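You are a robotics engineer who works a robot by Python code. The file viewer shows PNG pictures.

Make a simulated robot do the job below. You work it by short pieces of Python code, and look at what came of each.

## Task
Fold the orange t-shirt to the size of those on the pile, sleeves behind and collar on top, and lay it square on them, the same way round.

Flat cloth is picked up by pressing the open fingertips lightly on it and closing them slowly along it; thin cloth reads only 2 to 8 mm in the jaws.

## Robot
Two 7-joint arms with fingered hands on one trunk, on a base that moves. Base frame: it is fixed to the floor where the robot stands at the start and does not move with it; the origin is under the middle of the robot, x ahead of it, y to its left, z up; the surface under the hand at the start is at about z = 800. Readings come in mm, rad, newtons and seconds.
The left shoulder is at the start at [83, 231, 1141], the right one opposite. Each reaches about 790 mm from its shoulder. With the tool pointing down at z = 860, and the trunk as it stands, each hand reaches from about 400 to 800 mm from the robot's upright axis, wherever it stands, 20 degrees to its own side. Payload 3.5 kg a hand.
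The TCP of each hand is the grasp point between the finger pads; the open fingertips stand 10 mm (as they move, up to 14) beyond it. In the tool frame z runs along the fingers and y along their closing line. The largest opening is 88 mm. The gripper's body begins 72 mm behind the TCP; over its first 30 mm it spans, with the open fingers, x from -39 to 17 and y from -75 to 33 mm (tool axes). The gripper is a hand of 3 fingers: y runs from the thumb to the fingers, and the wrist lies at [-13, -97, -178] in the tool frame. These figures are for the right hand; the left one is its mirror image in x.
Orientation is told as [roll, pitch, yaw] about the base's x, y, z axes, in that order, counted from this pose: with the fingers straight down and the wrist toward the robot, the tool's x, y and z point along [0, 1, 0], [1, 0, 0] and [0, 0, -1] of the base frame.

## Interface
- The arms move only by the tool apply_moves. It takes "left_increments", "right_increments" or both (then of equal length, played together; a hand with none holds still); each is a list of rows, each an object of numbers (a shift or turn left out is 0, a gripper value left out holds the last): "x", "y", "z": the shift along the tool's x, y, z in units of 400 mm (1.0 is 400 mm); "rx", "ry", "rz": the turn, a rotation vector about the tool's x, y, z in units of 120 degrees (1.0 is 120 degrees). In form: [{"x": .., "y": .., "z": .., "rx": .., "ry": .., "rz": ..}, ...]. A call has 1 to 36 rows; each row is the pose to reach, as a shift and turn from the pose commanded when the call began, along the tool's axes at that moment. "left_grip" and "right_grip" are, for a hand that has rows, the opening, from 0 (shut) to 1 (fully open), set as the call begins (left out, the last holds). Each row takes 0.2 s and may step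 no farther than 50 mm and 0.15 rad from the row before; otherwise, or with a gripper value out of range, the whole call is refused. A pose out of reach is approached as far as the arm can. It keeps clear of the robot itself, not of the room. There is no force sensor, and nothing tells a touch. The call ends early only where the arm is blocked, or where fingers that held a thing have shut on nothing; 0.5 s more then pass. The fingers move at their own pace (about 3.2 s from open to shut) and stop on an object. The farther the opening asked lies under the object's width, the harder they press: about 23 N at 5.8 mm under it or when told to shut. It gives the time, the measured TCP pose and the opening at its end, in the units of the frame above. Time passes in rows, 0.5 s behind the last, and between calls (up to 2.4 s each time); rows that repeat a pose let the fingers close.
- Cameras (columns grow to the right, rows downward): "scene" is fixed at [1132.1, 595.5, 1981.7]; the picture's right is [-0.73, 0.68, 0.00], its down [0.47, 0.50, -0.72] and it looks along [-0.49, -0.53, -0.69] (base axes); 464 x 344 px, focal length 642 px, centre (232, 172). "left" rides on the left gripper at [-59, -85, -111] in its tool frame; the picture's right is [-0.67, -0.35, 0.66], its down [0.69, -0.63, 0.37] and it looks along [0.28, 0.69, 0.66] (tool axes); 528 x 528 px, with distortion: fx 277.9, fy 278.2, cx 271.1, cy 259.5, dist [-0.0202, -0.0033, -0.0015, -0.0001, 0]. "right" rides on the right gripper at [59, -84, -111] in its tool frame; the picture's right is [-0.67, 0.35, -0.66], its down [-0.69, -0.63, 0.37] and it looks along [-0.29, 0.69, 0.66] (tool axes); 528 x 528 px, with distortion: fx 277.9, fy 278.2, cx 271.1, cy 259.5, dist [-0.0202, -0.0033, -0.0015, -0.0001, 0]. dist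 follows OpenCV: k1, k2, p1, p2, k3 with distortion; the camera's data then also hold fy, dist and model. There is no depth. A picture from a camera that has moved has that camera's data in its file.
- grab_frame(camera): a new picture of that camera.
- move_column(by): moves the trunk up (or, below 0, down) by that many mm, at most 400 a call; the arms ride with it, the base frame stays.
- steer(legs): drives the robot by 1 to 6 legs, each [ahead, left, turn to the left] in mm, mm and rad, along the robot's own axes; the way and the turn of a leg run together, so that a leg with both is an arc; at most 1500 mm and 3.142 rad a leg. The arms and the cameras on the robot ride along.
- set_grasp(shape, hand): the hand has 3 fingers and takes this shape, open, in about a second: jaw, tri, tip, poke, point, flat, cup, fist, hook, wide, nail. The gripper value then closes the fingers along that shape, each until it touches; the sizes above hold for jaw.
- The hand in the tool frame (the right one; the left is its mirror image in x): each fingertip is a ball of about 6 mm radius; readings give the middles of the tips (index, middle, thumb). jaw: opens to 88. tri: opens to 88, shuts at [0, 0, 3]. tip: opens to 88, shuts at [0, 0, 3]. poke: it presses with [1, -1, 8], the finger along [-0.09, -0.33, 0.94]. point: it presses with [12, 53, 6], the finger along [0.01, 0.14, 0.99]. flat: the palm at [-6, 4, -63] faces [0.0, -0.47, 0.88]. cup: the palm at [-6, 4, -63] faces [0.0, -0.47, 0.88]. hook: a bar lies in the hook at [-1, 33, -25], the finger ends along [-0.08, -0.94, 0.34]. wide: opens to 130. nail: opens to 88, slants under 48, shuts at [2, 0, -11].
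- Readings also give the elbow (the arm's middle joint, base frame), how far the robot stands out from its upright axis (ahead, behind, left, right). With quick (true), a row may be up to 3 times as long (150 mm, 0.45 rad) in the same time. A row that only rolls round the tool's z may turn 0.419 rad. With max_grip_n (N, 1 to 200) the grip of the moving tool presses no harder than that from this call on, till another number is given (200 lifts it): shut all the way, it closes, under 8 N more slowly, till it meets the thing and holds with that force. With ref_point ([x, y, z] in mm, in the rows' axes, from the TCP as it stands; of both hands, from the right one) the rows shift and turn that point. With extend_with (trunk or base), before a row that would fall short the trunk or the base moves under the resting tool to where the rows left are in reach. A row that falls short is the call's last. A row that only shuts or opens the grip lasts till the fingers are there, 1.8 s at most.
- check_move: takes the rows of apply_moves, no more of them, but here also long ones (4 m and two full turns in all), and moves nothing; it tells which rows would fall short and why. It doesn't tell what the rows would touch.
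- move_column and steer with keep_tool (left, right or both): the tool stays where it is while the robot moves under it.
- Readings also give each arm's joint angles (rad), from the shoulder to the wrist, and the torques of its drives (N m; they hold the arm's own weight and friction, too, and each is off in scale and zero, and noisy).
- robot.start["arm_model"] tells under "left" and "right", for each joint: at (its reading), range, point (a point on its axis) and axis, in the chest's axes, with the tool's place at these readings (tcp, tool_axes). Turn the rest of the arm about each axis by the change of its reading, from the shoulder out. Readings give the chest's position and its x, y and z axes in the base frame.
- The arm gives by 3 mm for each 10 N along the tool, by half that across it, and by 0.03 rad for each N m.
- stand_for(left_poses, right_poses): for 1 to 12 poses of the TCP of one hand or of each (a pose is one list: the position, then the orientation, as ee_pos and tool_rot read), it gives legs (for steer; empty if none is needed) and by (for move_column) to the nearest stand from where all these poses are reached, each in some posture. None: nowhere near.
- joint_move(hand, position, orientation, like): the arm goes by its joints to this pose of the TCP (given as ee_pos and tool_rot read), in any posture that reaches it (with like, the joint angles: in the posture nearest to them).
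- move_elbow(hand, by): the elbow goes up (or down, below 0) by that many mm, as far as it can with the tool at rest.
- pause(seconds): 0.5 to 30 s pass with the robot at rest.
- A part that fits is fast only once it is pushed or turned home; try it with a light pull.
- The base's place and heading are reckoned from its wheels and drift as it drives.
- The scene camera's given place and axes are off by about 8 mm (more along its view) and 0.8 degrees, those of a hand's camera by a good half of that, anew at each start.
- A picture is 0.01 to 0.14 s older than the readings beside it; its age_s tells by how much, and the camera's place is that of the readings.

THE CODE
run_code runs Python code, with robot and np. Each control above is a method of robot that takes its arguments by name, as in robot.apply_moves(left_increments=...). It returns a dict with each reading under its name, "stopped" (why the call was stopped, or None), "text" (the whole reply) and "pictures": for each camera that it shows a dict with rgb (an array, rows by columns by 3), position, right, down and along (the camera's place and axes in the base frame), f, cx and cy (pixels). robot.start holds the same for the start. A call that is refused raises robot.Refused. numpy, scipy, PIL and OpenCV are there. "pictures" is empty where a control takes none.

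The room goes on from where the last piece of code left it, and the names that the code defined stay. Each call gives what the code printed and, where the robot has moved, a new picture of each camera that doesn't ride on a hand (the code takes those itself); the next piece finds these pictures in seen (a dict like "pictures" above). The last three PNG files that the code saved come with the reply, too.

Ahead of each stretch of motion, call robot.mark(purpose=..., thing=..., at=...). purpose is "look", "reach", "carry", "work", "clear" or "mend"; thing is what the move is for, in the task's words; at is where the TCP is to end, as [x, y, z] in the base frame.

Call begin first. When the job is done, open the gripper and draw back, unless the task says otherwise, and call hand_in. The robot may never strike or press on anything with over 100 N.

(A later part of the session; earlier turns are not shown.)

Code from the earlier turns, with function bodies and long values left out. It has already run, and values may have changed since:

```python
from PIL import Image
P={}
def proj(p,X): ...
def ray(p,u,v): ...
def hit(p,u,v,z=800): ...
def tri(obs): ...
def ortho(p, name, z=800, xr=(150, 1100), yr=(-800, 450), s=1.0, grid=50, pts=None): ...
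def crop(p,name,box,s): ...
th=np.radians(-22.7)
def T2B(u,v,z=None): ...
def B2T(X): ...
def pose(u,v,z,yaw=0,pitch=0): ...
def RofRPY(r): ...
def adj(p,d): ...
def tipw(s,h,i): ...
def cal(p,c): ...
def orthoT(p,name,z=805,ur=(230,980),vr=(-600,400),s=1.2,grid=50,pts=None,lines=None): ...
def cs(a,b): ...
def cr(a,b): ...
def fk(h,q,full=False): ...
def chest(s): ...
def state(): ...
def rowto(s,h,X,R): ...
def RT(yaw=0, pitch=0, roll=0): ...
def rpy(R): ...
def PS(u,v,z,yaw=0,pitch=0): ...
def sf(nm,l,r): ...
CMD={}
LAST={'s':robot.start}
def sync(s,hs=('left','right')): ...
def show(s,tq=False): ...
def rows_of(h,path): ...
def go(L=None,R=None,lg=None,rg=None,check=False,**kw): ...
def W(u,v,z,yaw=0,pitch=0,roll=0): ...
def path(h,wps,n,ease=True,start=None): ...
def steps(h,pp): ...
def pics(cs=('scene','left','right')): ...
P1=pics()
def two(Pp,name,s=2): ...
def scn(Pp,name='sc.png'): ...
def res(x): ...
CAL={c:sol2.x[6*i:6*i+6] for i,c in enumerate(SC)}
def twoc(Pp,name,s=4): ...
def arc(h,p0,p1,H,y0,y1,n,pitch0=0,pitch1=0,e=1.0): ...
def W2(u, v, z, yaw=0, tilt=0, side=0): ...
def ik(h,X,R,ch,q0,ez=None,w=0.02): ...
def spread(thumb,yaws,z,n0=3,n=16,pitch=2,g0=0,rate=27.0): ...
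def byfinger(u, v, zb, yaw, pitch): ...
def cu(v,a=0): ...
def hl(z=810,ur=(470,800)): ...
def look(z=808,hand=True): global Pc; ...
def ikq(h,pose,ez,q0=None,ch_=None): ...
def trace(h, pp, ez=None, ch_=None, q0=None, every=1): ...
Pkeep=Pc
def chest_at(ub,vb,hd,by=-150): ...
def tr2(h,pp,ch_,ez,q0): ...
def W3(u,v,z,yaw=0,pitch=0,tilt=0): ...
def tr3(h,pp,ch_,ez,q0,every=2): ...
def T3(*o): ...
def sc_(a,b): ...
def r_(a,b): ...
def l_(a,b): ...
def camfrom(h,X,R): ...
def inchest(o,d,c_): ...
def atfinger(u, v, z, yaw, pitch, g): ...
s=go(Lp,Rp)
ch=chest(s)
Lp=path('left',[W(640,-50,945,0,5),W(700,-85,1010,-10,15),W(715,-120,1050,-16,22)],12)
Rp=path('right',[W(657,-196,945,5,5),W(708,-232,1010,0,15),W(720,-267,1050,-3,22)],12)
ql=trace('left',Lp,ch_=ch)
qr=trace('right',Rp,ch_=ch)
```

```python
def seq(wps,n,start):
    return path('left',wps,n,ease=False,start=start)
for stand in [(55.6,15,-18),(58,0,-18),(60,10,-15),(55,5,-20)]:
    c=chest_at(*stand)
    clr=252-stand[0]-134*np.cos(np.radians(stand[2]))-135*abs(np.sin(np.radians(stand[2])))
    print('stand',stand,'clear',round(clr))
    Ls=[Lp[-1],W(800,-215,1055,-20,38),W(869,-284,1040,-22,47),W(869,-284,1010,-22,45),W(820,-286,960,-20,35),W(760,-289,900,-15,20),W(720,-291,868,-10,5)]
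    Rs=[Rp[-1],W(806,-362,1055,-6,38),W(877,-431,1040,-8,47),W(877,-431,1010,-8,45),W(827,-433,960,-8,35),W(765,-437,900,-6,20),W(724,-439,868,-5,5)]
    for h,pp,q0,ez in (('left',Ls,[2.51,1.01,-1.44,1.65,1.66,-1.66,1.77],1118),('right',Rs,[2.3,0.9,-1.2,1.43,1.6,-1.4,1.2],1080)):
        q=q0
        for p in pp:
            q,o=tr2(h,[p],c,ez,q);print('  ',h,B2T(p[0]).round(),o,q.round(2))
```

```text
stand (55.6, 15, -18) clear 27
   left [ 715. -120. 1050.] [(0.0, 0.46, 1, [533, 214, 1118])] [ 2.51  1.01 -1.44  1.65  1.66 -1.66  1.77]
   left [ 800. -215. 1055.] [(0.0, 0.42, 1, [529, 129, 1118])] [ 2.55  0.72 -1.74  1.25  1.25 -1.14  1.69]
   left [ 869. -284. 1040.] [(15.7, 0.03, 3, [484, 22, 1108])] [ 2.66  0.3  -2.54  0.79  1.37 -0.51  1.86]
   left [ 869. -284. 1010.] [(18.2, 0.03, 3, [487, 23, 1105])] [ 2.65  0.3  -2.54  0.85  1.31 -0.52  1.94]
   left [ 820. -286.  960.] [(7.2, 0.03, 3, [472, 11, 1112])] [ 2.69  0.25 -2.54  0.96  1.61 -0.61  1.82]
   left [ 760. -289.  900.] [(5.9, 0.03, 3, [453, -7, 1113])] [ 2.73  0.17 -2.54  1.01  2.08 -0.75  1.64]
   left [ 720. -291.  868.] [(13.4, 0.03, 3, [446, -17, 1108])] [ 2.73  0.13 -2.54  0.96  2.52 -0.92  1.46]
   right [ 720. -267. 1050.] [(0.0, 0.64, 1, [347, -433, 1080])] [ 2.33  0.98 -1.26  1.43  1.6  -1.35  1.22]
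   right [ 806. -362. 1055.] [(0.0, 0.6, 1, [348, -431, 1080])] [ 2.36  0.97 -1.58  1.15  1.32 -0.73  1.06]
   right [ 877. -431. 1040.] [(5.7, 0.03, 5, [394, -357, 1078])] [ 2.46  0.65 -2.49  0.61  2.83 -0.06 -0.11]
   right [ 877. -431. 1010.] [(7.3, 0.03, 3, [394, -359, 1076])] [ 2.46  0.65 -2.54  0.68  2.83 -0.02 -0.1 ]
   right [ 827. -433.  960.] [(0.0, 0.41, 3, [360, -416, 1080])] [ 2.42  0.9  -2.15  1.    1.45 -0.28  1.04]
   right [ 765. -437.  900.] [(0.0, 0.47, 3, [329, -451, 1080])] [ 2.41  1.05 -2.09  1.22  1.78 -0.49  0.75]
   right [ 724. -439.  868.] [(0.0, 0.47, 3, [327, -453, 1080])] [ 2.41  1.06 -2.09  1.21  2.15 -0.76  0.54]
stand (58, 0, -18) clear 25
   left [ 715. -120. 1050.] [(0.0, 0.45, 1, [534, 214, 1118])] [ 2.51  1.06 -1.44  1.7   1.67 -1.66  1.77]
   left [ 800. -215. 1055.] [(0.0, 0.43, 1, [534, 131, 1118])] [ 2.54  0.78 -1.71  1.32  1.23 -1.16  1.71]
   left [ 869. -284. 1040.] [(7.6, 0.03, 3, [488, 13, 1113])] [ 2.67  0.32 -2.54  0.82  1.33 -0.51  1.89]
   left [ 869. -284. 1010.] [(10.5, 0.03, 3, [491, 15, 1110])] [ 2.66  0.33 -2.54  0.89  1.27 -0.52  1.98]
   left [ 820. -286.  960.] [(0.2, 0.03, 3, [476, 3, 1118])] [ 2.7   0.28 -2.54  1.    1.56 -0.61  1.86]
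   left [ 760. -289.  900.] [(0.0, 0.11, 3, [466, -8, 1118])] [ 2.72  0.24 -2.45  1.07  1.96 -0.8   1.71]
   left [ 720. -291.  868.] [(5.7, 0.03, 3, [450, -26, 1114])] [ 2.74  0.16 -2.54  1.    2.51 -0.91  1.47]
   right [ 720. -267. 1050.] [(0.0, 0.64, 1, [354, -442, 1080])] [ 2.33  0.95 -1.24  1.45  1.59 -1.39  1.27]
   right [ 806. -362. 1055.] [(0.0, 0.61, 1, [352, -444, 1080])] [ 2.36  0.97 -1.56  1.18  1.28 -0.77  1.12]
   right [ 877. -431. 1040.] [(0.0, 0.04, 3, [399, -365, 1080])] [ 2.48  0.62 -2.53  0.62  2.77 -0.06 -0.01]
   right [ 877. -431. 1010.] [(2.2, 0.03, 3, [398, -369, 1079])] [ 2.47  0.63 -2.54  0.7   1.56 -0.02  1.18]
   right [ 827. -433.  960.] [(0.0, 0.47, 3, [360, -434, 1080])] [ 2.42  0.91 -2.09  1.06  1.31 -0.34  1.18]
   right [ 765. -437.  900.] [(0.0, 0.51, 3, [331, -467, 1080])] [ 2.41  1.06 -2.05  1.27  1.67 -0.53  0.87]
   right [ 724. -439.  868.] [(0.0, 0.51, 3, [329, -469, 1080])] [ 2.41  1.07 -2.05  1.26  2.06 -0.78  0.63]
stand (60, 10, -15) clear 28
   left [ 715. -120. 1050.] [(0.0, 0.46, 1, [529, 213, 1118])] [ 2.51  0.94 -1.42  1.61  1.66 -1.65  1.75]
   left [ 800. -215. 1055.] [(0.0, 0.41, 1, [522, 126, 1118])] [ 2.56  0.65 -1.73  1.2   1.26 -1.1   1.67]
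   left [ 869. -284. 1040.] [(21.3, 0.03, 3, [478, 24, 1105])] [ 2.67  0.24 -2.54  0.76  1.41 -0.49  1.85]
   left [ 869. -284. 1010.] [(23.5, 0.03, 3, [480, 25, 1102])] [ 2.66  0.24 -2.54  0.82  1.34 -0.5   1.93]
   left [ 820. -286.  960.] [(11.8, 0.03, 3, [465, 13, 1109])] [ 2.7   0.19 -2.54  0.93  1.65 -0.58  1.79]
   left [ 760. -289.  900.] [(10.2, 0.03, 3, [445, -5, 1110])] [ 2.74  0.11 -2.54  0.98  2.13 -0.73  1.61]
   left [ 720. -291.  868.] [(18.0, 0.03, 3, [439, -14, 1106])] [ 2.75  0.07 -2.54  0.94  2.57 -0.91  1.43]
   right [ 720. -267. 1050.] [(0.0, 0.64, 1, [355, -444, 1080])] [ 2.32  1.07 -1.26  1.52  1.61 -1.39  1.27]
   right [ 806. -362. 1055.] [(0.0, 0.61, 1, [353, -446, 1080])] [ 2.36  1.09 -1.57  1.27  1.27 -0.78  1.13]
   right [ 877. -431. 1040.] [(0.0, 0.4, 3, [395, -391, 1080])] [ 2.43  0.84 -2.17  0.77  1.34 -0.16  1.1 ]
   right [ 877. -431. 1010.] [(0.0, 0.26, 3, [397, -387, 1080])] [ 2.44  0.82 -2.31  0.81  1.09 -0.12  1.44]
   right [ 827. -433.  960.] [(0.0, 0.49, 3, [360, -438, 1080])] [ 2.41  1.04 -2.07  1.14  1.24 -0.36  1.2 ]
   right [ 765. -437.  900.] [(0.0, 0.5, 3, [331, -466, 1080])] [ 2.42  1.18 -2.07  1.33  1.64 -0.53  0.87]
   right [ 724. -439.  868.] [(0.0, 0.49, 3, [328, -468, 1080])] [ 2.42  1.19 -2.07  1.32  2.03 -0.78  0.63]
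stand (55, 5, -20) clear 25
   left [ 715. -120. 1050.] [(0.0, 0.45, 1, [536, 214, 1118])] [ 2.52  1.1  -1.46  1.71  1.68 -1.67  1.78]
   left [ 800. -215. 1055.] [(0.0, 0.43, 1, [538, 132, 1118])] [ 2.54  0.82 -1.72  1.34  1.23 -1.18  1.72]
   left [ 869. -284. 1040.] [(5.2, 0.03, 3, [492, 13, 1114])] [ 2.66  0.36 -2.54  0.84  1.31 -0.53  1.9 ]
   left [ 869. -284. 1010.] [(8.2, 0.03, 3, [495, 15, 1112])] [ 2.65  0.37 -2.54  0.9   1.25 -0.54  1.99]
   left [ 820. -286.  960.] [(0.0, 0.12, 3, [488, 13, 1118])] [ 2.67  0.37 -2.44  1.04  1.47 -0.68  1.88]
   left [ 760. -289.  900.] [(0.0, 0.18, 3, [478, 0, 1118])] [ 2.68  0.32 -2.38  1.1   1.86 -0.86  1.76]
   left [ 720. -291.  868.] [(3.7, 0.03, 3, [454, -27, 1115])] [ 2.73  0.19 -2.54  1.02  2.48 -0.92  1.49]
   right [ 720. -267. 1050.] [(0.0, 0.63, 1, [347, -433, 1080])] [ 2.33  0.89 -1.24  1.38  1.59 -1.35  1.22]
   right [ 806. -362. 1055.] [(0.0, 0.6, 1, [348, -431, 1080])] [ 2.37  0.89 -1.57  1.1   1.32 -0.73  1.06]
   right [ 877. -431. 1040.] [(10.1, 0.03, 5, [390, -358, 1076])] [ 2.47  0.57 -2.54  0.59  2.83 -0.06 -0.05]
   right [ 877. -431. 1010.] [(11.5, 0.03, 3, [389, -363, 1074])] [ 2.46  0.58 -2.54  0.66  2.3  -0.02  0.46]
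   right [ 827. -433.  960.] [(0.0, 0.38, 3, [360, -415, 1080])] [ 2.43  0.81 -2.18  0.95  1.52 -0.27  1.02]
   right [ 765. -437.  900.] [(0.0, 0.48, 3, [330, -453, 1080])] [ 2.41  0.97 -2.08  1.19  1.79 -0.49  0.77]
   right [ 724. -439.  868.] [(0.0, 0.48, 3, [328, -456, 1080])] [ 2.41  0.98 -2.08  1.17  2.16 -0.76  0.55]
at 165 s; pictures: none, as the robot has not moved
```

```python
for stand in [(57,5,-18)]:
    c=chest_at(*stand)
    for pit in (47,57):
      Ls=[Lp[-1],W(800,-215,1055,-20,38),W(869,-284,1040,-22,pit),W(869,-284,1010,-22,pit-2),W(820,-286,960,-20,pit-10),W(760,-289,900,-18,25),W(720,-291,868,-15,12)]
      Rs=[Rp[-1],W(806,-362,1055,-6,38),W(877,-431,1040,-8,pit),W(877,-431,1010,-8,pit-2),W(827,-433,960,-8,pit-10),W(765,-437,900,-6,25),W(724,-439,868,-5,12)]
      for h,pp,q0,ezs in (('left',Ls,[2.51,1.01,-1.44,1.65,1.66,-1.66,1.77],(1085,1050)),('right',Rs,[2.3,0.9,-1.2,1.43,1.6,-1.4,1.2],(1050,1020))):
        for ez in ezs:
          q=q0;print(pit,h,ez)
          for p in pp:
            q,o=tr2(h,[p],c,ez,q);print('  ',B2T(p[0]).round(),o,q.round(2))
```

```text
47 left 1085
   [ 715. -120. 1050.] [(0.0, 0.62, 1, [553, 207, 1085])] [ 2.34  1.   -1.2   1.68  1.64 -1.84  1.78]
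   [ 800. -215. 1055.] [(0.0, 0.57, 1, [551, 132, 1085])] [ 2.39  0.76 -1.46  1.3   1.16 -1.29  1.63]
   [ 869. -284. 1040.] [(0.0, 0.34, 3, [507, 21, 1085])] [ 2.54  0.36 -2.22  0.69  1.28 -0.63  1.69]
   [ 869. -284. 1010.] [(0.0, 0.16, 3, [502, 14, 1085])] [ 2.56  0.32 -2.4   0.73  1.34 -0.56  1.78]
   [ 820. -286.  960.] [(0.0, 0.46, 1, [519, 41, 1085])] [ 2.51  0.44 -2.03  1.01  1.23 -0.92  1.84]
   [ 760. -289.  900.] [(0.0, 0.46, 1, [518, 38, 1085])] [ 2.5   0.43 -1.98  1.16  1.44 -1.1   1.89]
   [ 720. -291.  868.] [(0.0, 0.44, 1, [507, 21, 1085])] [ 2.52  0.37 -1.99  1.11  1.78 -1.17  1.78]
47 left 1050
   [ 715. -120. 1050.] [(0.0, 0.78, 1, [568, 192, 1050])] [ 2.19  0.93 -0.96  1.67  1.61 -2.03  1.79]
   [ 800. -215. 1055.] [(0.0, 0.72, 1, [565, 127, 1050])] [ 2.25  0.73 -1.2   1.29  1.07 -1.42  1.55]
   [ 869. -284. 1040.] [(0.0, 0.61, 1, [534, 38, 1050])] [ 2.35  0.43 -1.6   0.7   0.93 -0.84  1.51]
   [ 869. -284. 1010.] [(0.0, 0.6, 1, [535, 39, 1050])] [ 2.36  0.43 -1.74  0.74  0.98 -0.81  1.6 ]
   [ 820. -286.  960.] [(0.0, 0.62, 1, [542, 55, 1050])] [ 2.34  0.49 -1.67  1.01  1.07 -1.09  1.74]
   [ 760. -289.  900.] [(0.0, 0.62, 1, [541, 51, 1050])] [ 2.35  0.48 -1.69  1.16  1.3  -1.28  1.84]
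   [ 720. -291.  868.] [(0.0, 0.6, 1, [532, 34, 1050])] [ 2.36  0.41 -1.69  1.12  1.6  -1.39  1.81]
47 right 1050
   [ 720. -267. 1050.] [(0.0, 0.77, 1, [367, -438, 1050])] [ 2.2   0.91 -1.02  1.44  1.53 -1.53  1.25]
   [ 806. -362. 1055.] [(0.0, 0.75, 1, [361, -446, 1050])] [ 2.22  0.95 -1.28  1.17  1.23 -0.89  1.04]
   [ 877. -431. 1040.] [(0.0, 0.55, 4, [398, -389, 1050])] [ 2.31  0.73 -1.84  0.59  1.58 -0.27  0.66]
   [ 877. -431. 1010.] [(0.0, 0.57, 3, [397, -390, 1050])] [ 2.32  0.73 -1.99  0.64  1.55 -0.22  0.8 ]
   [ 827. -433.  960.] [(0.0, 0.7, 1, [357, -451, 1050])] [ 2.27  0.97 -1.78  1.07  1.16 -0.46  1.15]
   [ 765. -437.  900.] [(0.0, 0.72, 1, [321, -486, 1050])] [ 2.25  1.14 -1.8   1.34  1.36 -0.58  1.03]
   [ 724. -439.  868.] [(0.0, 0.72, 1, [311, -494, 1050])] [ 2.25  1.18 -1.78  1.38  1.7  -0.77  0.82]
47 right 1020
   [ 720. -267. 1050.] [(0.0, 0.88, 1, [384, -430, 1020])] [ 2.08  0.83 -0.8   1.43  1.47 -1.68  1.24]
   [ 806. -362. 1055.] [(0.0, 0.88, 1, [373, -445, 1020])] [ 2.09  0.9  -1.01  1.17  1.15 -1.02  0.97]
   [ 877. -431. 1040.] [(0.0, 0.55, 4, [403, -398, 1020])] [ 2.15  0.72 -1.26  0.59  1.24 -0.45  0.58]
   [ 877. -431. 1010.] [(0.0, 0.61, 4, [400, -404, 1020])] [ 2.16  0.75 -1.46  0.64  1.27 -0.4   0.71]
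   [ 827. -433.  960.] [(0.0, 0.85, 1, [359, -461, 1020])] [ 2.12  0.98 -1.48  1.08  1.13 -0.59  1.03]
   [ 765. -437.  900.] [(0.0, 0.88, 1, [321, -497, 1020])] [ 2.09  1.15 -1.52  1.34  1.33 -0.72  0.98]
   [ 724. -439.  868.] [(0.0, 0.89, 1, [311, -504, 1020])] [ 2.08  1.19 -1.51  1.38  1.63 -0.92  0.84]
57 left 1085
   [ 715. -120. 1050.] [(0.0, 0.62, 1, [553, 207, 1085])] [ 2.34  1.   -1.2   1.68  1.64 -1.84  1.78]
   [ 800. -215. 1055.] [(0.0, 0.57, 1, [551, 132, 1085])] [ 2.39  0.76 -1.46  1.3   1.16 -1.29  1.63]
   [ 869. -284. 1040.] [(0.0, 0.34, 3, [513, 31, 1085])] [ 2.53  0.39 -2.22  0.84  0.81 -0.75  2.18]
   [ 869. -284. 1010.] [(0.0, 0.18, 3, [507, 20, 1085])] [ 2.55  0.34 -2.39  0.87  0.85 -0.71  2.3 ]
   [ 820. -286.  960.] [(0.0, 0.46, 1, [521, 44, 1085])] [ 2.51  0.45 -2.09  1.13  0.94 -1.    2.19]
   [ 760. -289.  900.] [(0.0, 0.46, 1, [518, 38, 1085])] [ 2.5   0.43 -1.98  1.16  1.44 -1.1   1.89]
   [ 720. -291.  868.] [(0.0, 0.44, 1, [507, 21, 1085])] [ 2.52  0.37 -1.99  1.11  1.78 -1.17  1.78]
57 left 1050
   [ 715. -120. 1050.] [(0.0, 0.78, 1, [568, 192, 1050])] [ 2.19  0.93 -0.96  1.67  1.61 -2.03  1.79]
   [ 800. -215. 1055.] [(0.0, 0.72, 1, [565, 127, 1050])] [ 2.25  0.73 -1.2   1.29  1.07 -1.42  1.55]
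   [ 869. -284. 1040.] [(0.0, 0.62, 1, [540, 51, 1050])] [ 2.35  0.47 -1.73  0.85  0.61 -0.87  1.92]
   [ 869. -284. 1010.] [(0.0, 0.6, 1, [540, 49, 1050])] [ 2.36  0.47 -1.85  0.88  0.65 -0.87  2.01]
   [ 820. -286.  960.] [(0.0, 0.62, 1, [545, 61, 1050])] [ 2.35  0.51 -1.77  1.13  0.82 -1.13  2.03]
   [ 760. -289.  900.] [(0.0, 0.62, 1, [541, 51, 1050])] [ 2.35  0.48 -1.69  1.16  1.3  -1.28  1.84]
   [ 720. -291.  868.] [(0.0, 0.6, 1, [532, 34, 1050])] [ 2.36  0.41 -1.69  1.12  1.6  -1.39  1.81]
57 right 1050
   [ 720. -267. 1050.] [(0.0, 0.77, 1, [367, -438, 1050])] [ 2.2   0.91 -1.02  1.44  1.53 -1.53  1.25]
   [ 806. -362. 1055.] [(0.0, 0.75, 1, [361, -446, 1050])] [ 2.22  0.95 -1.28  1.17  1.23 -0.89  1.04]
   [ 877. -431. 1040.] [(0.0, 0.64, 3, [388, -407, 1050])] [ 2.3   0.79 -1.92  0.77  0.15 -0.26  2.13]
   [ 877. -431. 1010.] [(0.0, 0.51, 3, [389, -405, 1050])] [ 2.32  0.78 -2.06  0.81  0.04 -0.28  2.37]
   [ 827. -433.  960.] [(0.0, 0.68, 3, [349, -459, 1050])] [ 2.27  1.01 -1.89  1.2   0.41 -0.44  1.92]
   [ 765. -437.  900.] [(0.0, 0.72, 1, [321, -486, 1050])] [ 2.25  1.14 -1.8   1.34  1.36 -0.58  1.03]
   [ 724. -439.  868.] [(0.0, 0.72, 1, [311, -494, 1050])] [ 2.25  1.18 -1.78  1.38  1.7  -0.77  0.82]
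57 right 1020
   [ 720. -267. 1050.] [(0.0, 0.88, 1, [384, -430, 1020])] [ 2.08  0.83 -0.8   1.43  1.47 -1.68  1.24]
   [ 806. -362. 1055.] [(0.0, 0.88, 1, [373, -445, 1020])] [ 2.09  0.9  -1.01  1.17  1.15 -1.02  0.97]
   [ 877. -431. 1040.] [(0.0, 0.74, 4, [390, -420, 1020])] [ 2.15  0.81 -1.5   0.77  0.43 -0.3   1.52]
   [ 877. -431. 1010.] [(0.0, 0.77, 4, [389, -422, 1020])] [ 2.16  0.82 -1.63  0.81  0.32 -0.3   1.74]
   [ 827. -433.  960.] [(0.0, 0.85, 1, [349, -472, 1020])] [ 2.12  1.03 -1.6   1.2   0.54 -0.49  1.62]
   [ 765. -437.  900.] [(0.0, 0.88, 1, [321, -497, 1020])] [ 2.09  1.15 -1.52  1.34  1.33 -0.72  0.98]
   [ 724. -439.  868.] [(0.0, 0.89, 1, [311, -504, 1020])] [ 2.08  1.19 -1.51  1.38  1.63 -0.92  0.84]
at 165 s; pictures: none, as the robot has not moved
```

```python
ch=chest(s)
Lp=path('left',[W(640,-42,945,0,5),W(698,-62,1020,-10,15),W(718,-112,1060,-16,24)],13)
Rp=path('right',[W(657,-188,945,5,5),W(707,-209,1020,0,15),W(725,-259,1060,-4,24)],13)
print(steps('left',Lp),steps('right',Rp))
ql=trace('left',Lp,ch_=ch);qr=trace('right',Rp,ch_=ch)
go(Lp,Rp,check=True)
robot.mark(purpose='carry',thing='folded orange t-shirt',at=list(map(float,Lp[-1][0])))
s=go(Lp,Rp)
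show(s)
Pc=pics();two(Pc,'h2.png',1.6);scn(Pc)
```

```text
(np.float64(25.6), 0.06) (np.float64(24.4), 0.051)
left max err 0 least margin 0.37 joint 1 row 12 elbow v 205.0 254.0 z 1118.0 end q [ 2.59  0.42 -1.42  1.1   1.61 -1.4   1.51]
right max err 0 least margin 0.36 joint 4 row 0 elbow v -441.0 -415.0 z 1033.0 end q [ 2.    1.5  -0.86  1.74  1.64 -1.62  1.28]
check: every row is in reach
t 169.5 stopped None
left T [ 717.1 -111.2 1059.5] rpy [  0.1 -24.  -15.8] err [-0.9  0.8 -0.5] gap 2.9 elbow [ 465.  208. 1116.] q [2.569, 0.429, -1.37, 1.127, 1.583, -1.452, 1.534]
right T [ 724.7 -258.1 1060.8] rpy [ -0.3 -24.   -4.1] err [-0.3  0.9  0.8] gap 0.0 elbow [ 366. -428. 1059.] q [2.222, 1.553, -1.147, 1.758, 1.655, -1.511, 1.285]
base [55.6 44. ] 0.1 chest [161.  43. 944.] 25.1 out [690.0, 260.0, 300.0, 540.0] [-48.0, 407.0]
at 170 s; pictures: scene, h2.png, sc.png
```

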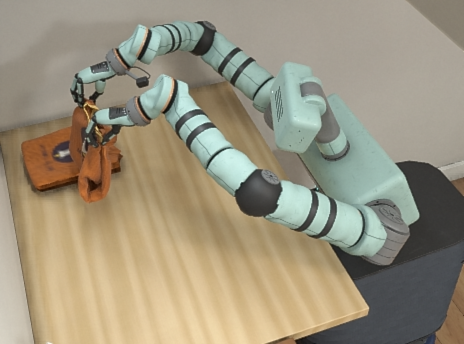

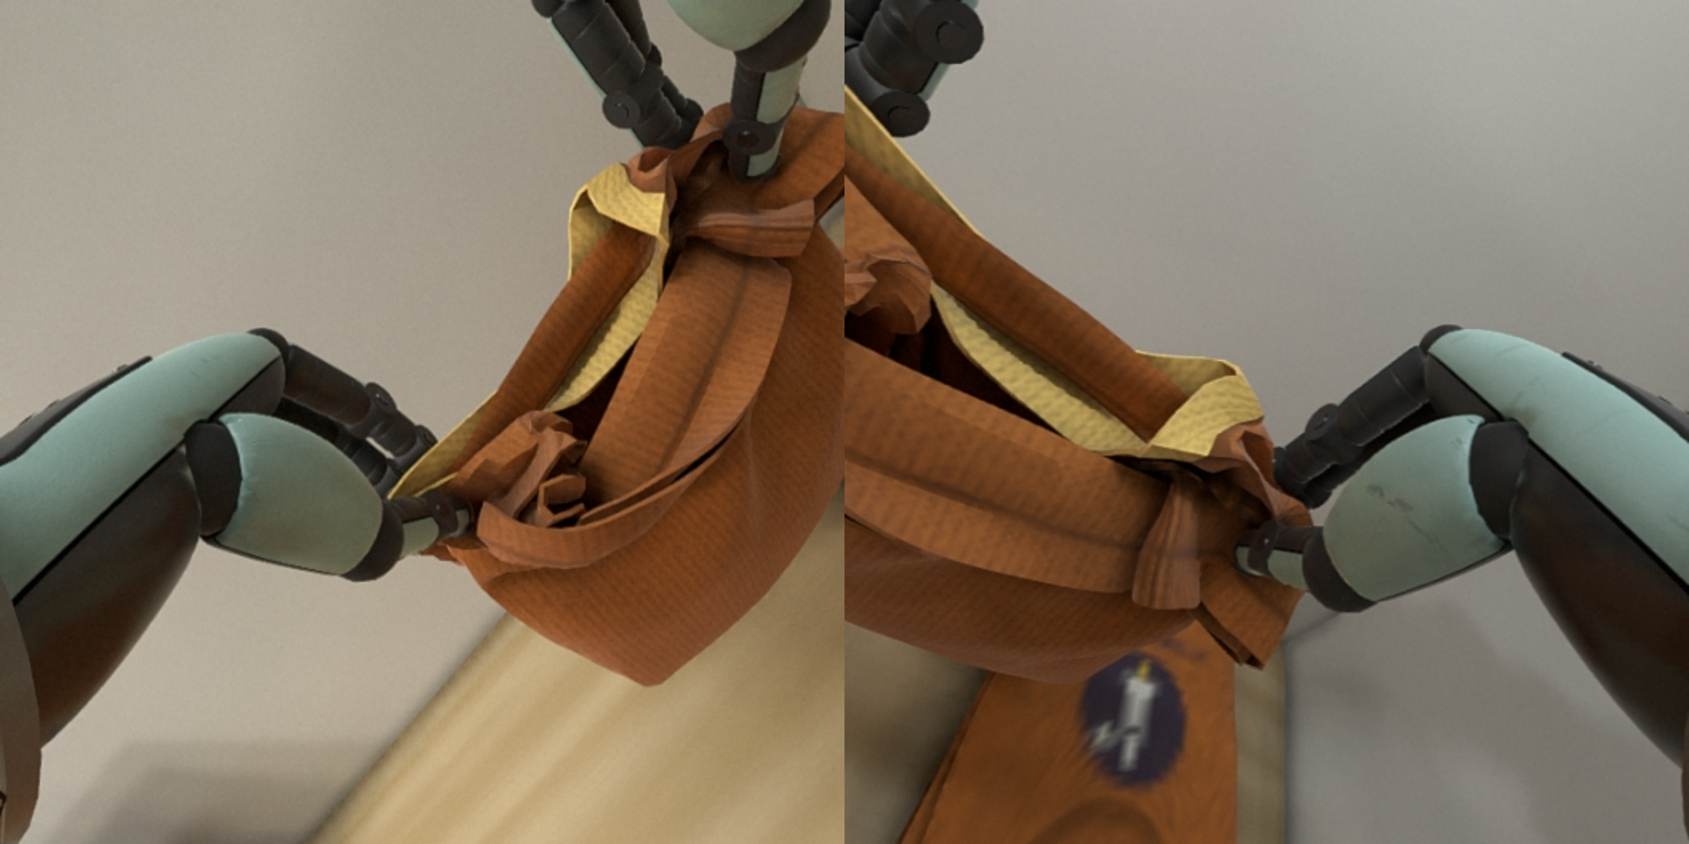

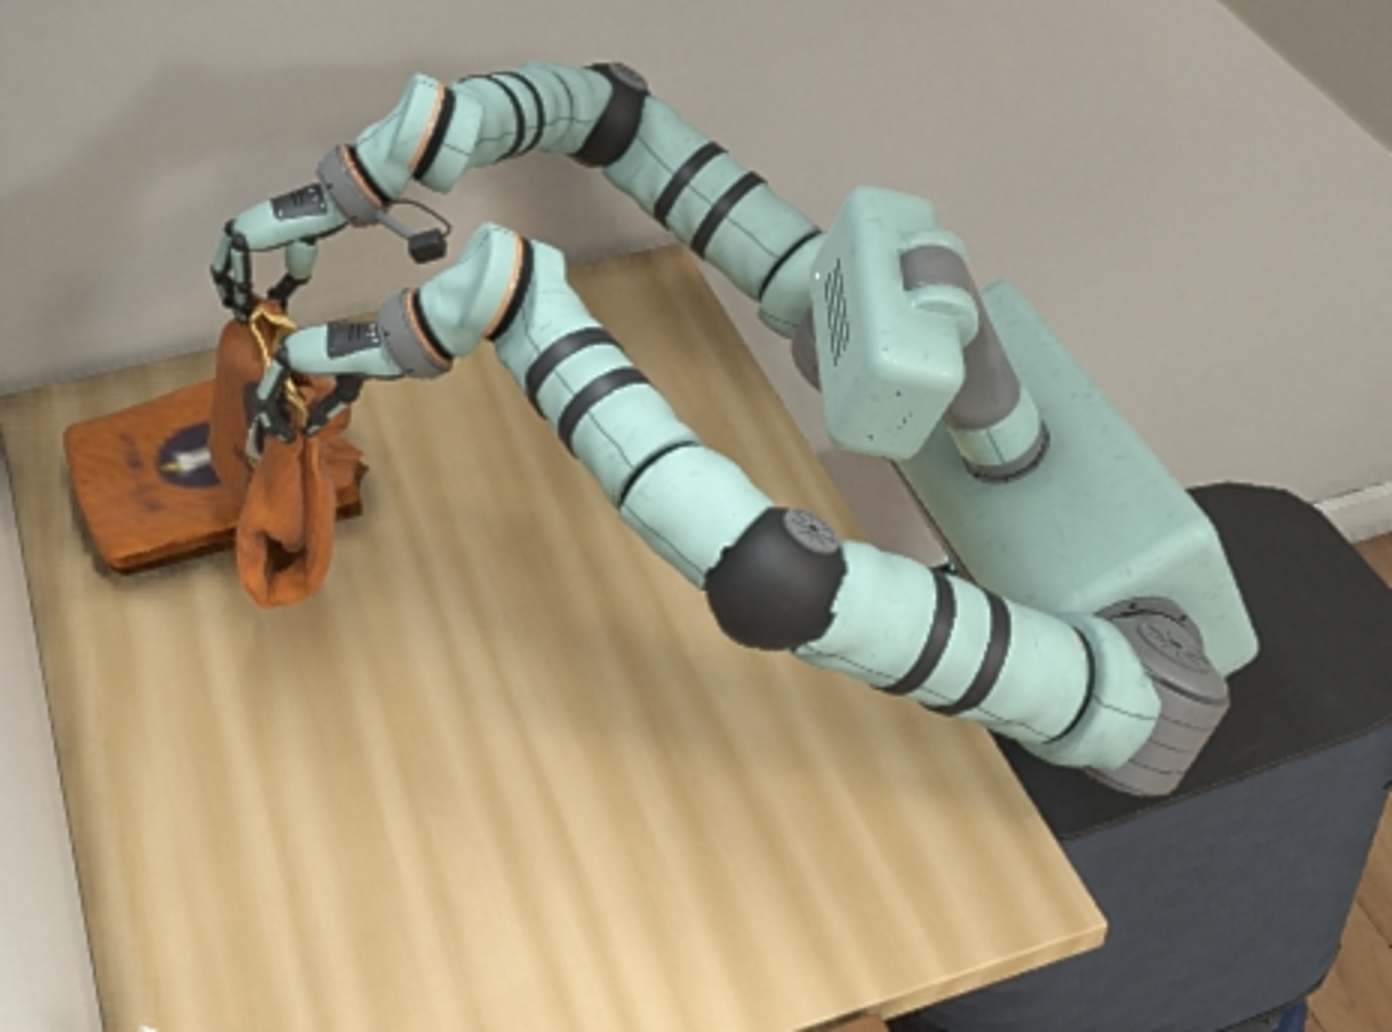

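```python
try: print(T3(('left',655/1.6,684/1.6),('scene',292/3,602/3)))
except Exception as e: print(e)
b=s['robot x, y, heading'];cur=B2T(b[:2]);hd=b[2]-th
tgt=np.array([56,12.]);dth=np.radians(-18)-hd
d=tgt-cur[:2];a=-(hd+dth/2);leg=[d[0]*np.cos(a)-d[1]*np.sin(a),d[0]*np.sin(a)+d[1]*np.cos(a),dth]
print(leg)
robot.mark(purpose='carry',thing='folded orange t-shirt',at=list(map(float,CMD['left'][0])))
s=robot.steer(legs=[list(map(float,leg))],keep_tool='both')
show(s);sync(s)
Pc=pics();two(Pc,'h2.png',1.6);scn(Pc)
```

```text
string indices must be integers, not 'str'
[np.float64(5.324921405330373), np.float64(-31.53346482513408), np.float64(-0.3163490055616921)]
t 173.3 stopped None
left T [ 717.  -110.5 1060.4] rpy [ -0.2 -23.8 -16.1] err [-1.   1.5  0.4] gap 2.9 elbow [ 529.  227. 1122.] q [2.545, 1.063, -1.443, 1.698, 1.665, -1.665, 1.768]
right T [ 724.8 -257.1 1060.6] rpy [  0.2 -24.1  -4.1] err [-0.2  1.9  0.6] gap 0.0 elbow [ 356. -429. 1075.] q [2.316, 0.935, -1.171, 1.44, 1.548, -1.435, 1.286]
base [58.8  8.9] -17.9 chest [157. -20. 943.] 25.2 out [740.0, 260.0, 410.0, 400.0] [-47.0, 408.0]
at 175 s; pictures: scene, h2.png, sc.png
```

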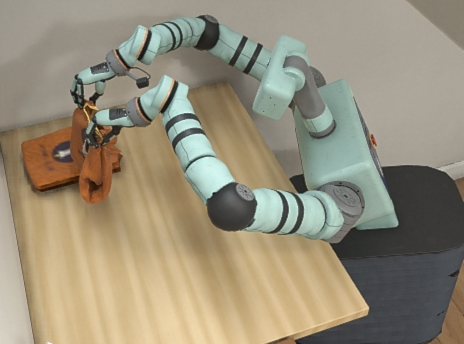

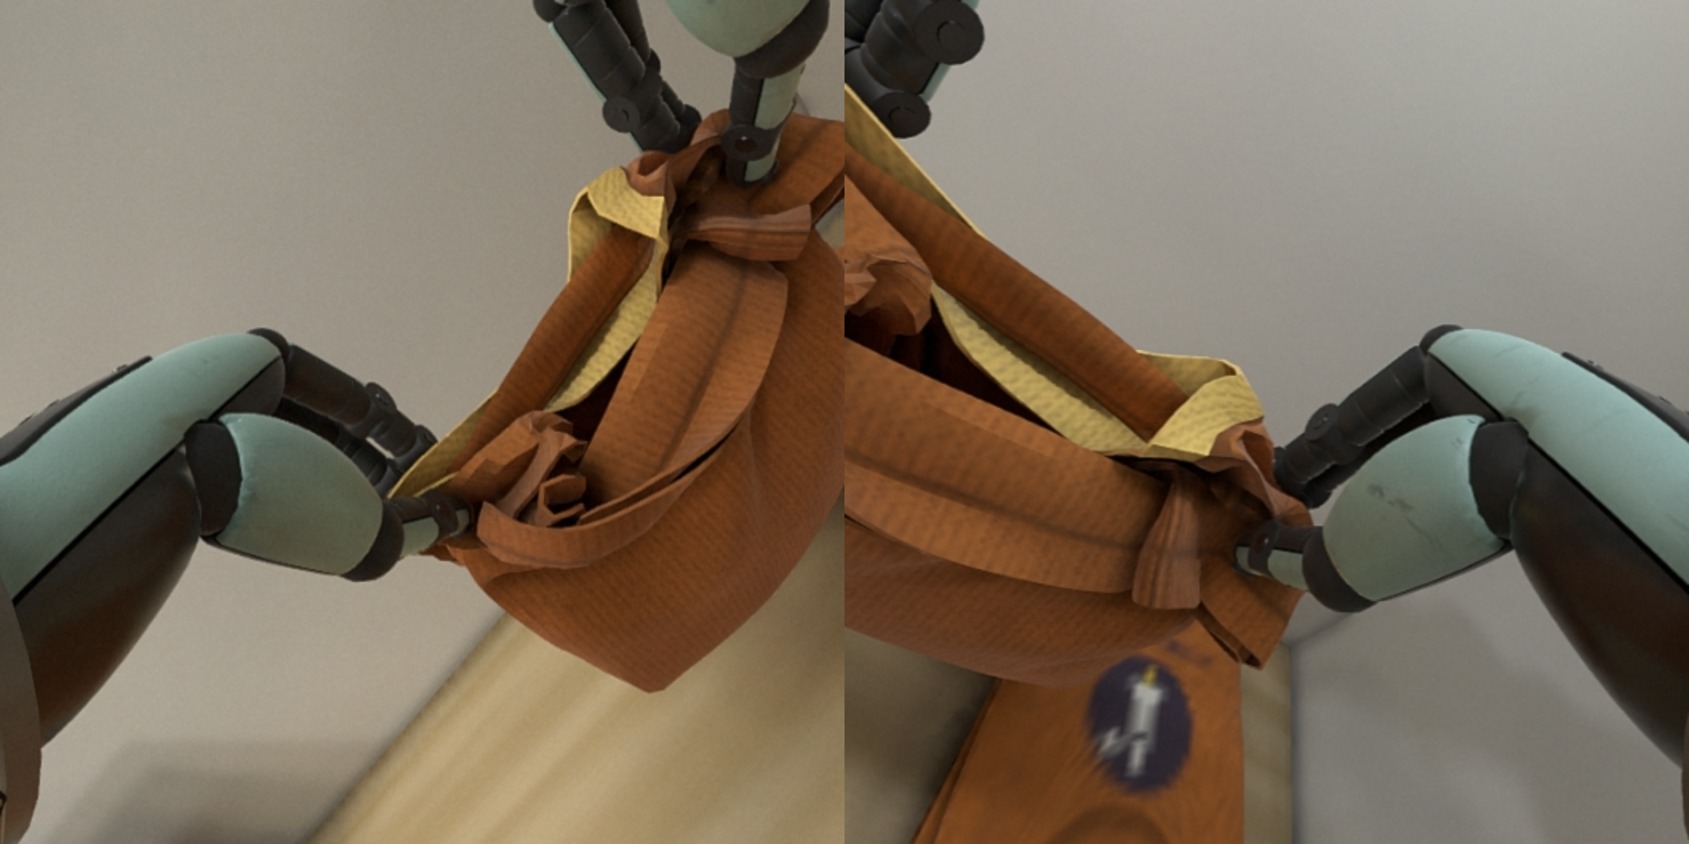

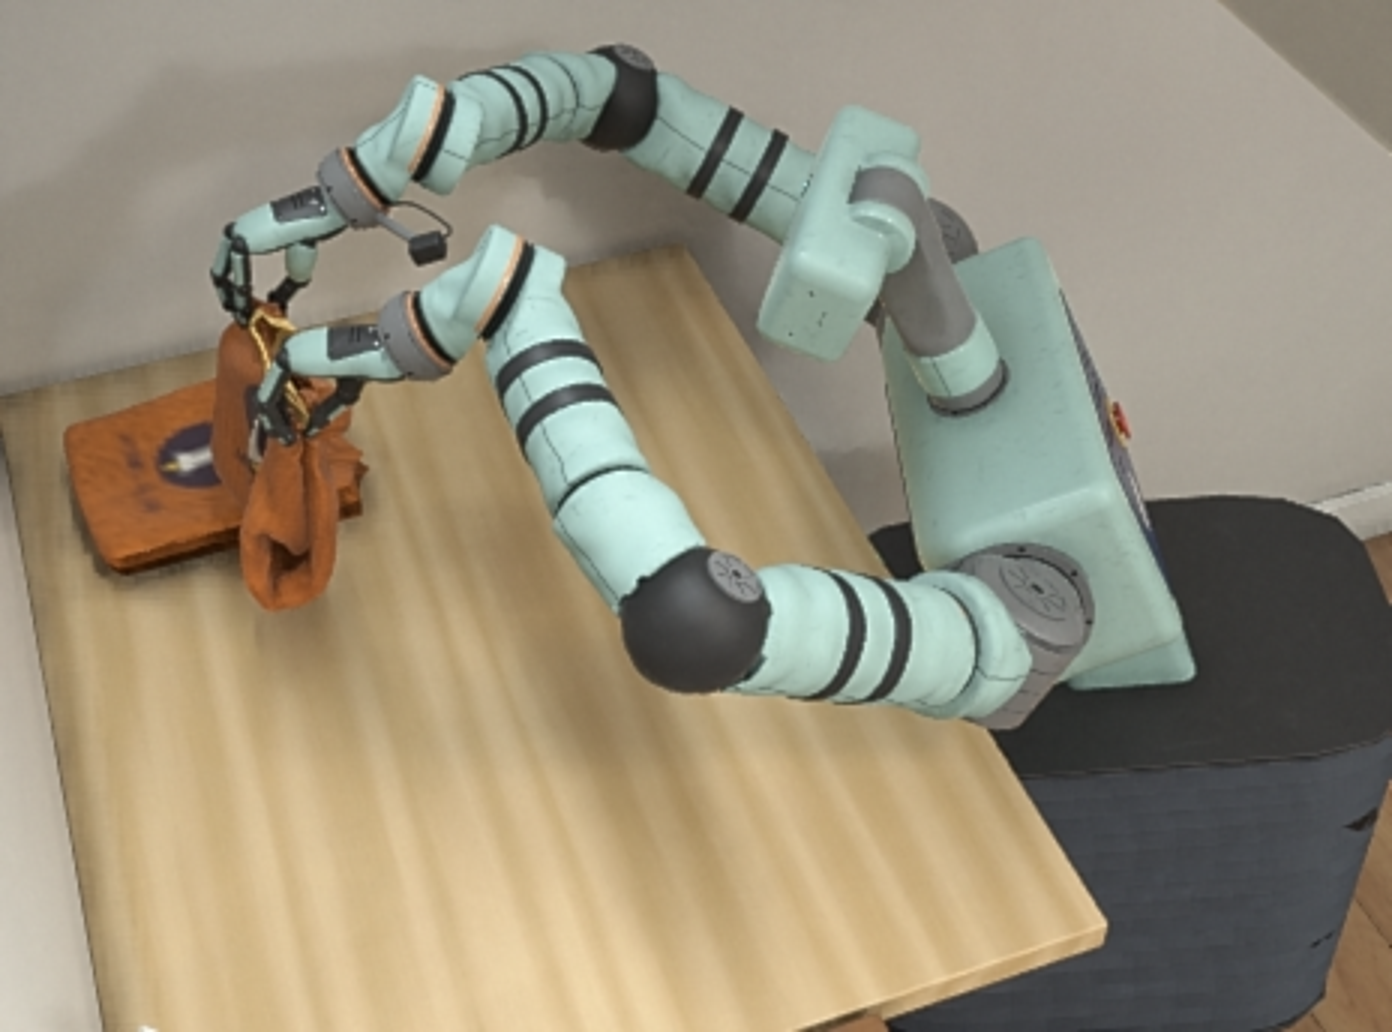

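```python
C={k:cal(Pc[k],k) for k in Pc}
print(T3((C['left'],655/1.6,691/1.6),(C['scene'],295/3,606/3)))
# candle flame on the pile
print('flame',T3((C['right'],(1151-845)/1.6,675/1.6),(C['scene'],168/3,467/3)))
print('flame by plane',B2T(hit(C['right'],(1151-845)/1.6,675/1.6,846)),B2T(hit(C['scene'],168/3,467/3,846)))
a=orthoT(C['right'],None,z=846,ur=(580,950),vr=(-580,-200),s=2,lines=None)
b=orthoT(C['scene'],None,z=846,ur=(580,950),vr=(-580,-200),s=2,lines=None)
Image.fromarray(np.hstack([np.array(a),np.array(b)])).save('o1.png')
crop(Pc['scene'],'c1.png',(40,80,160,220),7)
```

```text
(array([741., -94., 890.]), [6.6, 6.6])
flame (array([ 812., -374.,  826.]), [0.3, 0.3])
flame by plane [ 798.24803531 -361.72961961  846.        ] [ 811.96948751 -351.38317981  846.        ]
at 175 s; pictures: o1.png, c1.png
```

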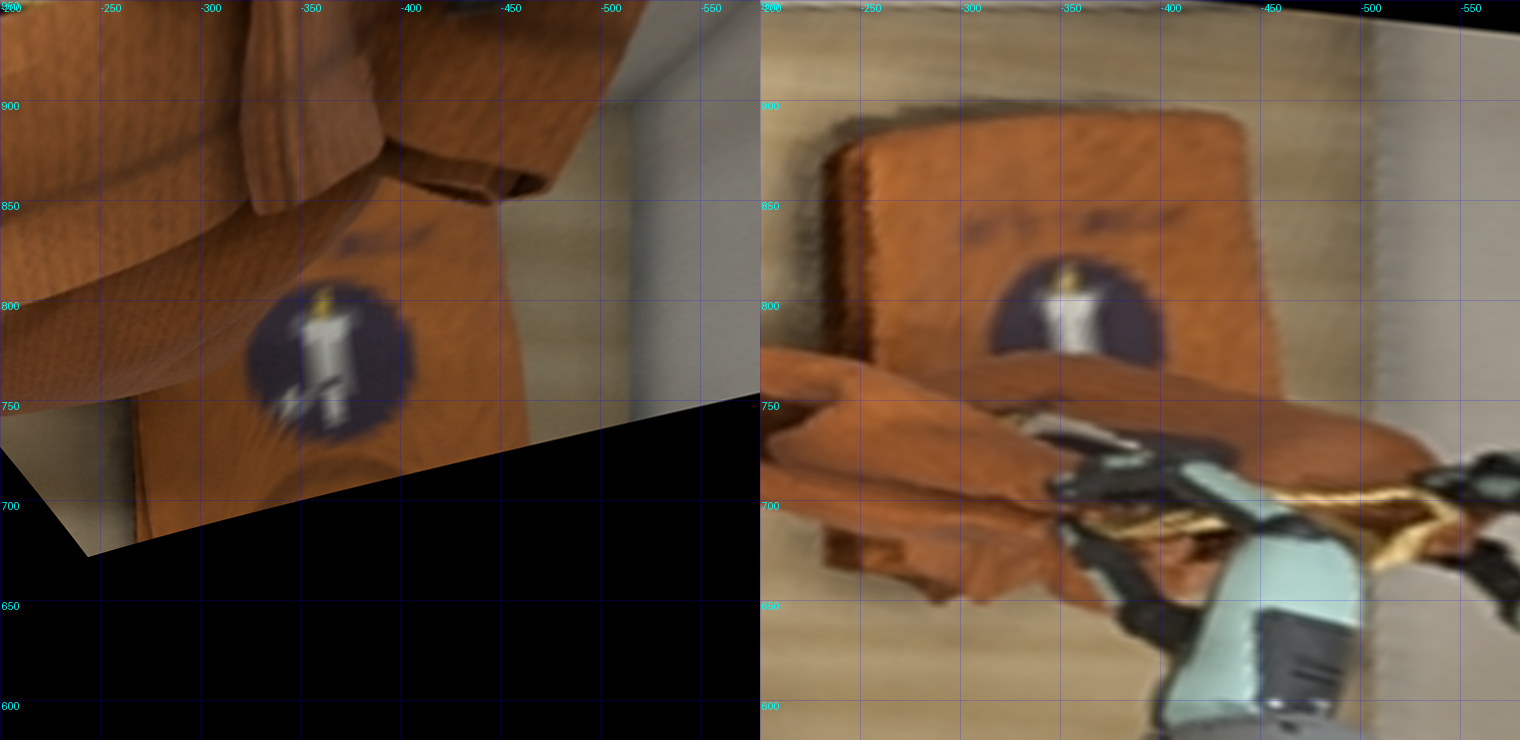

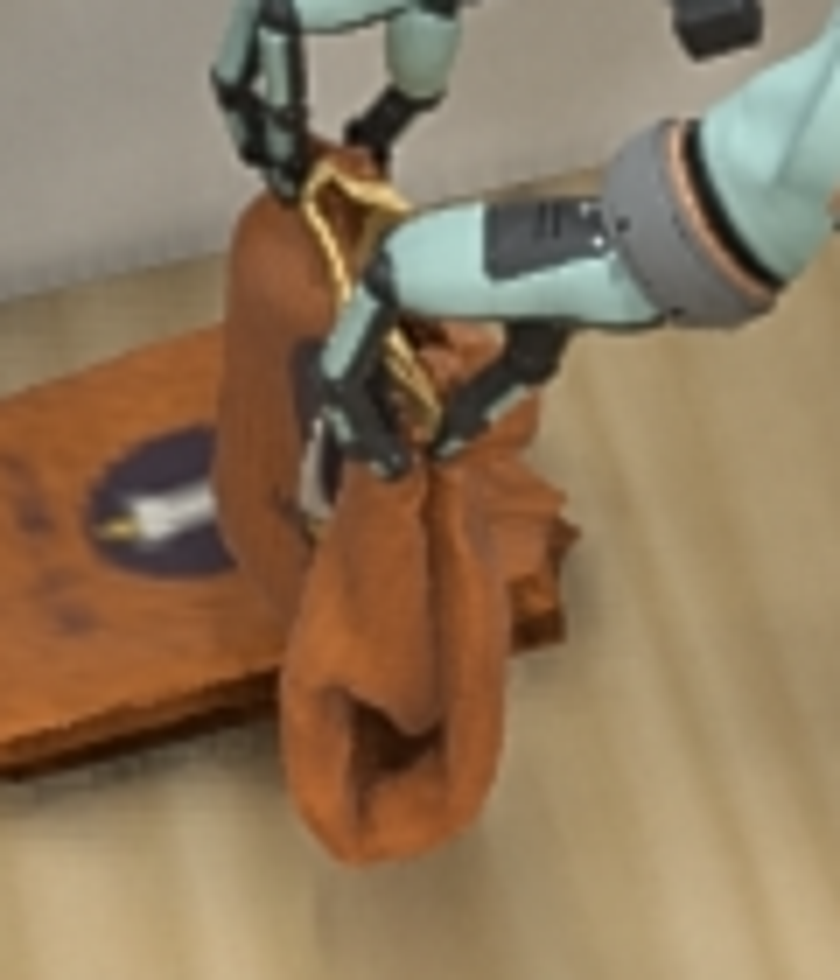

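```python
Phang=Pc
cands={}
for k,v in list(globals().items()):
    if isinstance(v,dict) and 'right' in v and isinstance(v['right'],dict) and 'rgb' in v['right']:
        cands[k]=v
for k,v in cands.items():
    out=[]
    for c in ('left','right'):
        if c in v:
            p=cal(v[c],c);uv=proj(p,T2B(812,-370,830));out.append((c,B2T(np.array(p['position'])).round().tolist(),np.round(uv).tolist()))
    print(k,out)
print(CAL)
```

```text
P [('left', [330.0, 105.0, 1213.0], [nan, -46.0]), ('right', [363.0, -176.0, 1164.0], [340.0, 334.0])]
P1 [('left', [367.0, 14.0, 1213.0], [481.0, 17.0]), ('right', [288.0, -257.0, 1165.0], [290.0, 200.0])]
P2 [('left', [269.0, 170.0, 962.0], [143.0, 139.0]), ('right', [366.0, -247.0, 963.0], [nan, 699.0])]
P3 [('left', [268.0, 169.0, 922.0], [127.0, 130.0]), ('right', [374.0, -250.0, 922.0], [nan, 220.0])]
P4 [('left', [268.0, 169.0, 923.0], [127.0, 130.0]), ('right', [373.0, -250.0, 923.0], [nan, 218.0])]
Pc [('left', [583.0, -135.0, 1128.0], [547.0, 208.0]), ('right', [608.0, -191.0, 1129.0], [191.0, 419.0])]
Pd [('left', [541.0, 216.0, 950.0], [99.0, 230.0]), ('right', [481.0, -253.0, 943.0], [nan, -810.0])]
Pkeep [('left', [450.0, 96.0, 987.0], [nan, -200.0]), ('right', [512.0, -136.0, 974.0], [402.0, 312.0])]
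C [('left', [583.0, -137.0, 1127.0], [544.0, 208.0]), ('right', [609.0, -192.0, 1130.0], [190.0, 419.0])]
Phang [('left', [583.0, -135.0, 1128.0], [547.0, 208.0]), ('right', [608.0, -191.0, 1129.0], [191.0, 419.0])]
{'scene': array([-1.37116442e+00, -1.55185018e+00, -1.00499771e+01, -2.68512460e-03,
        3.24373351e-03,  9.78279312e-03]), 'left': array([ 2.76890644e+00, -1.15095710e+00,  2.41485287e-01, -2.58957499e-03,
        5.59846432e-04, -3.02459458e-04]), 'right': array([ 1.33989606, -0.81842808,  1.14384462, -0.00174039, -0.00163455,
       -0.00275518])}
at 175 s; pictures: none, as the robot has not moved
```

```python
views=[cal(P['right'],'right'),cal(P1['right'],'right'),cal(Pkeep['right'],'right'),C['right'],cal(P['scene'],'scene')]
rows=[]
for z in (826,846):
    rows.append(np.hstack([np.array(orthoT(v,None,z=z,ur=(600,950),vr=(-530,-230),s=1.3)) for v in views]))
Image.fromarray(np.vstack(rows)).save('o1.png')
crop(P['right'],'c1.png',(260,270,440,450),5)
crop(Pkeep['right'],'c2.png',(300,230,528,458),4)
```

```text
at 175 s; pictures: o1.png, c1.png, c2.png
```

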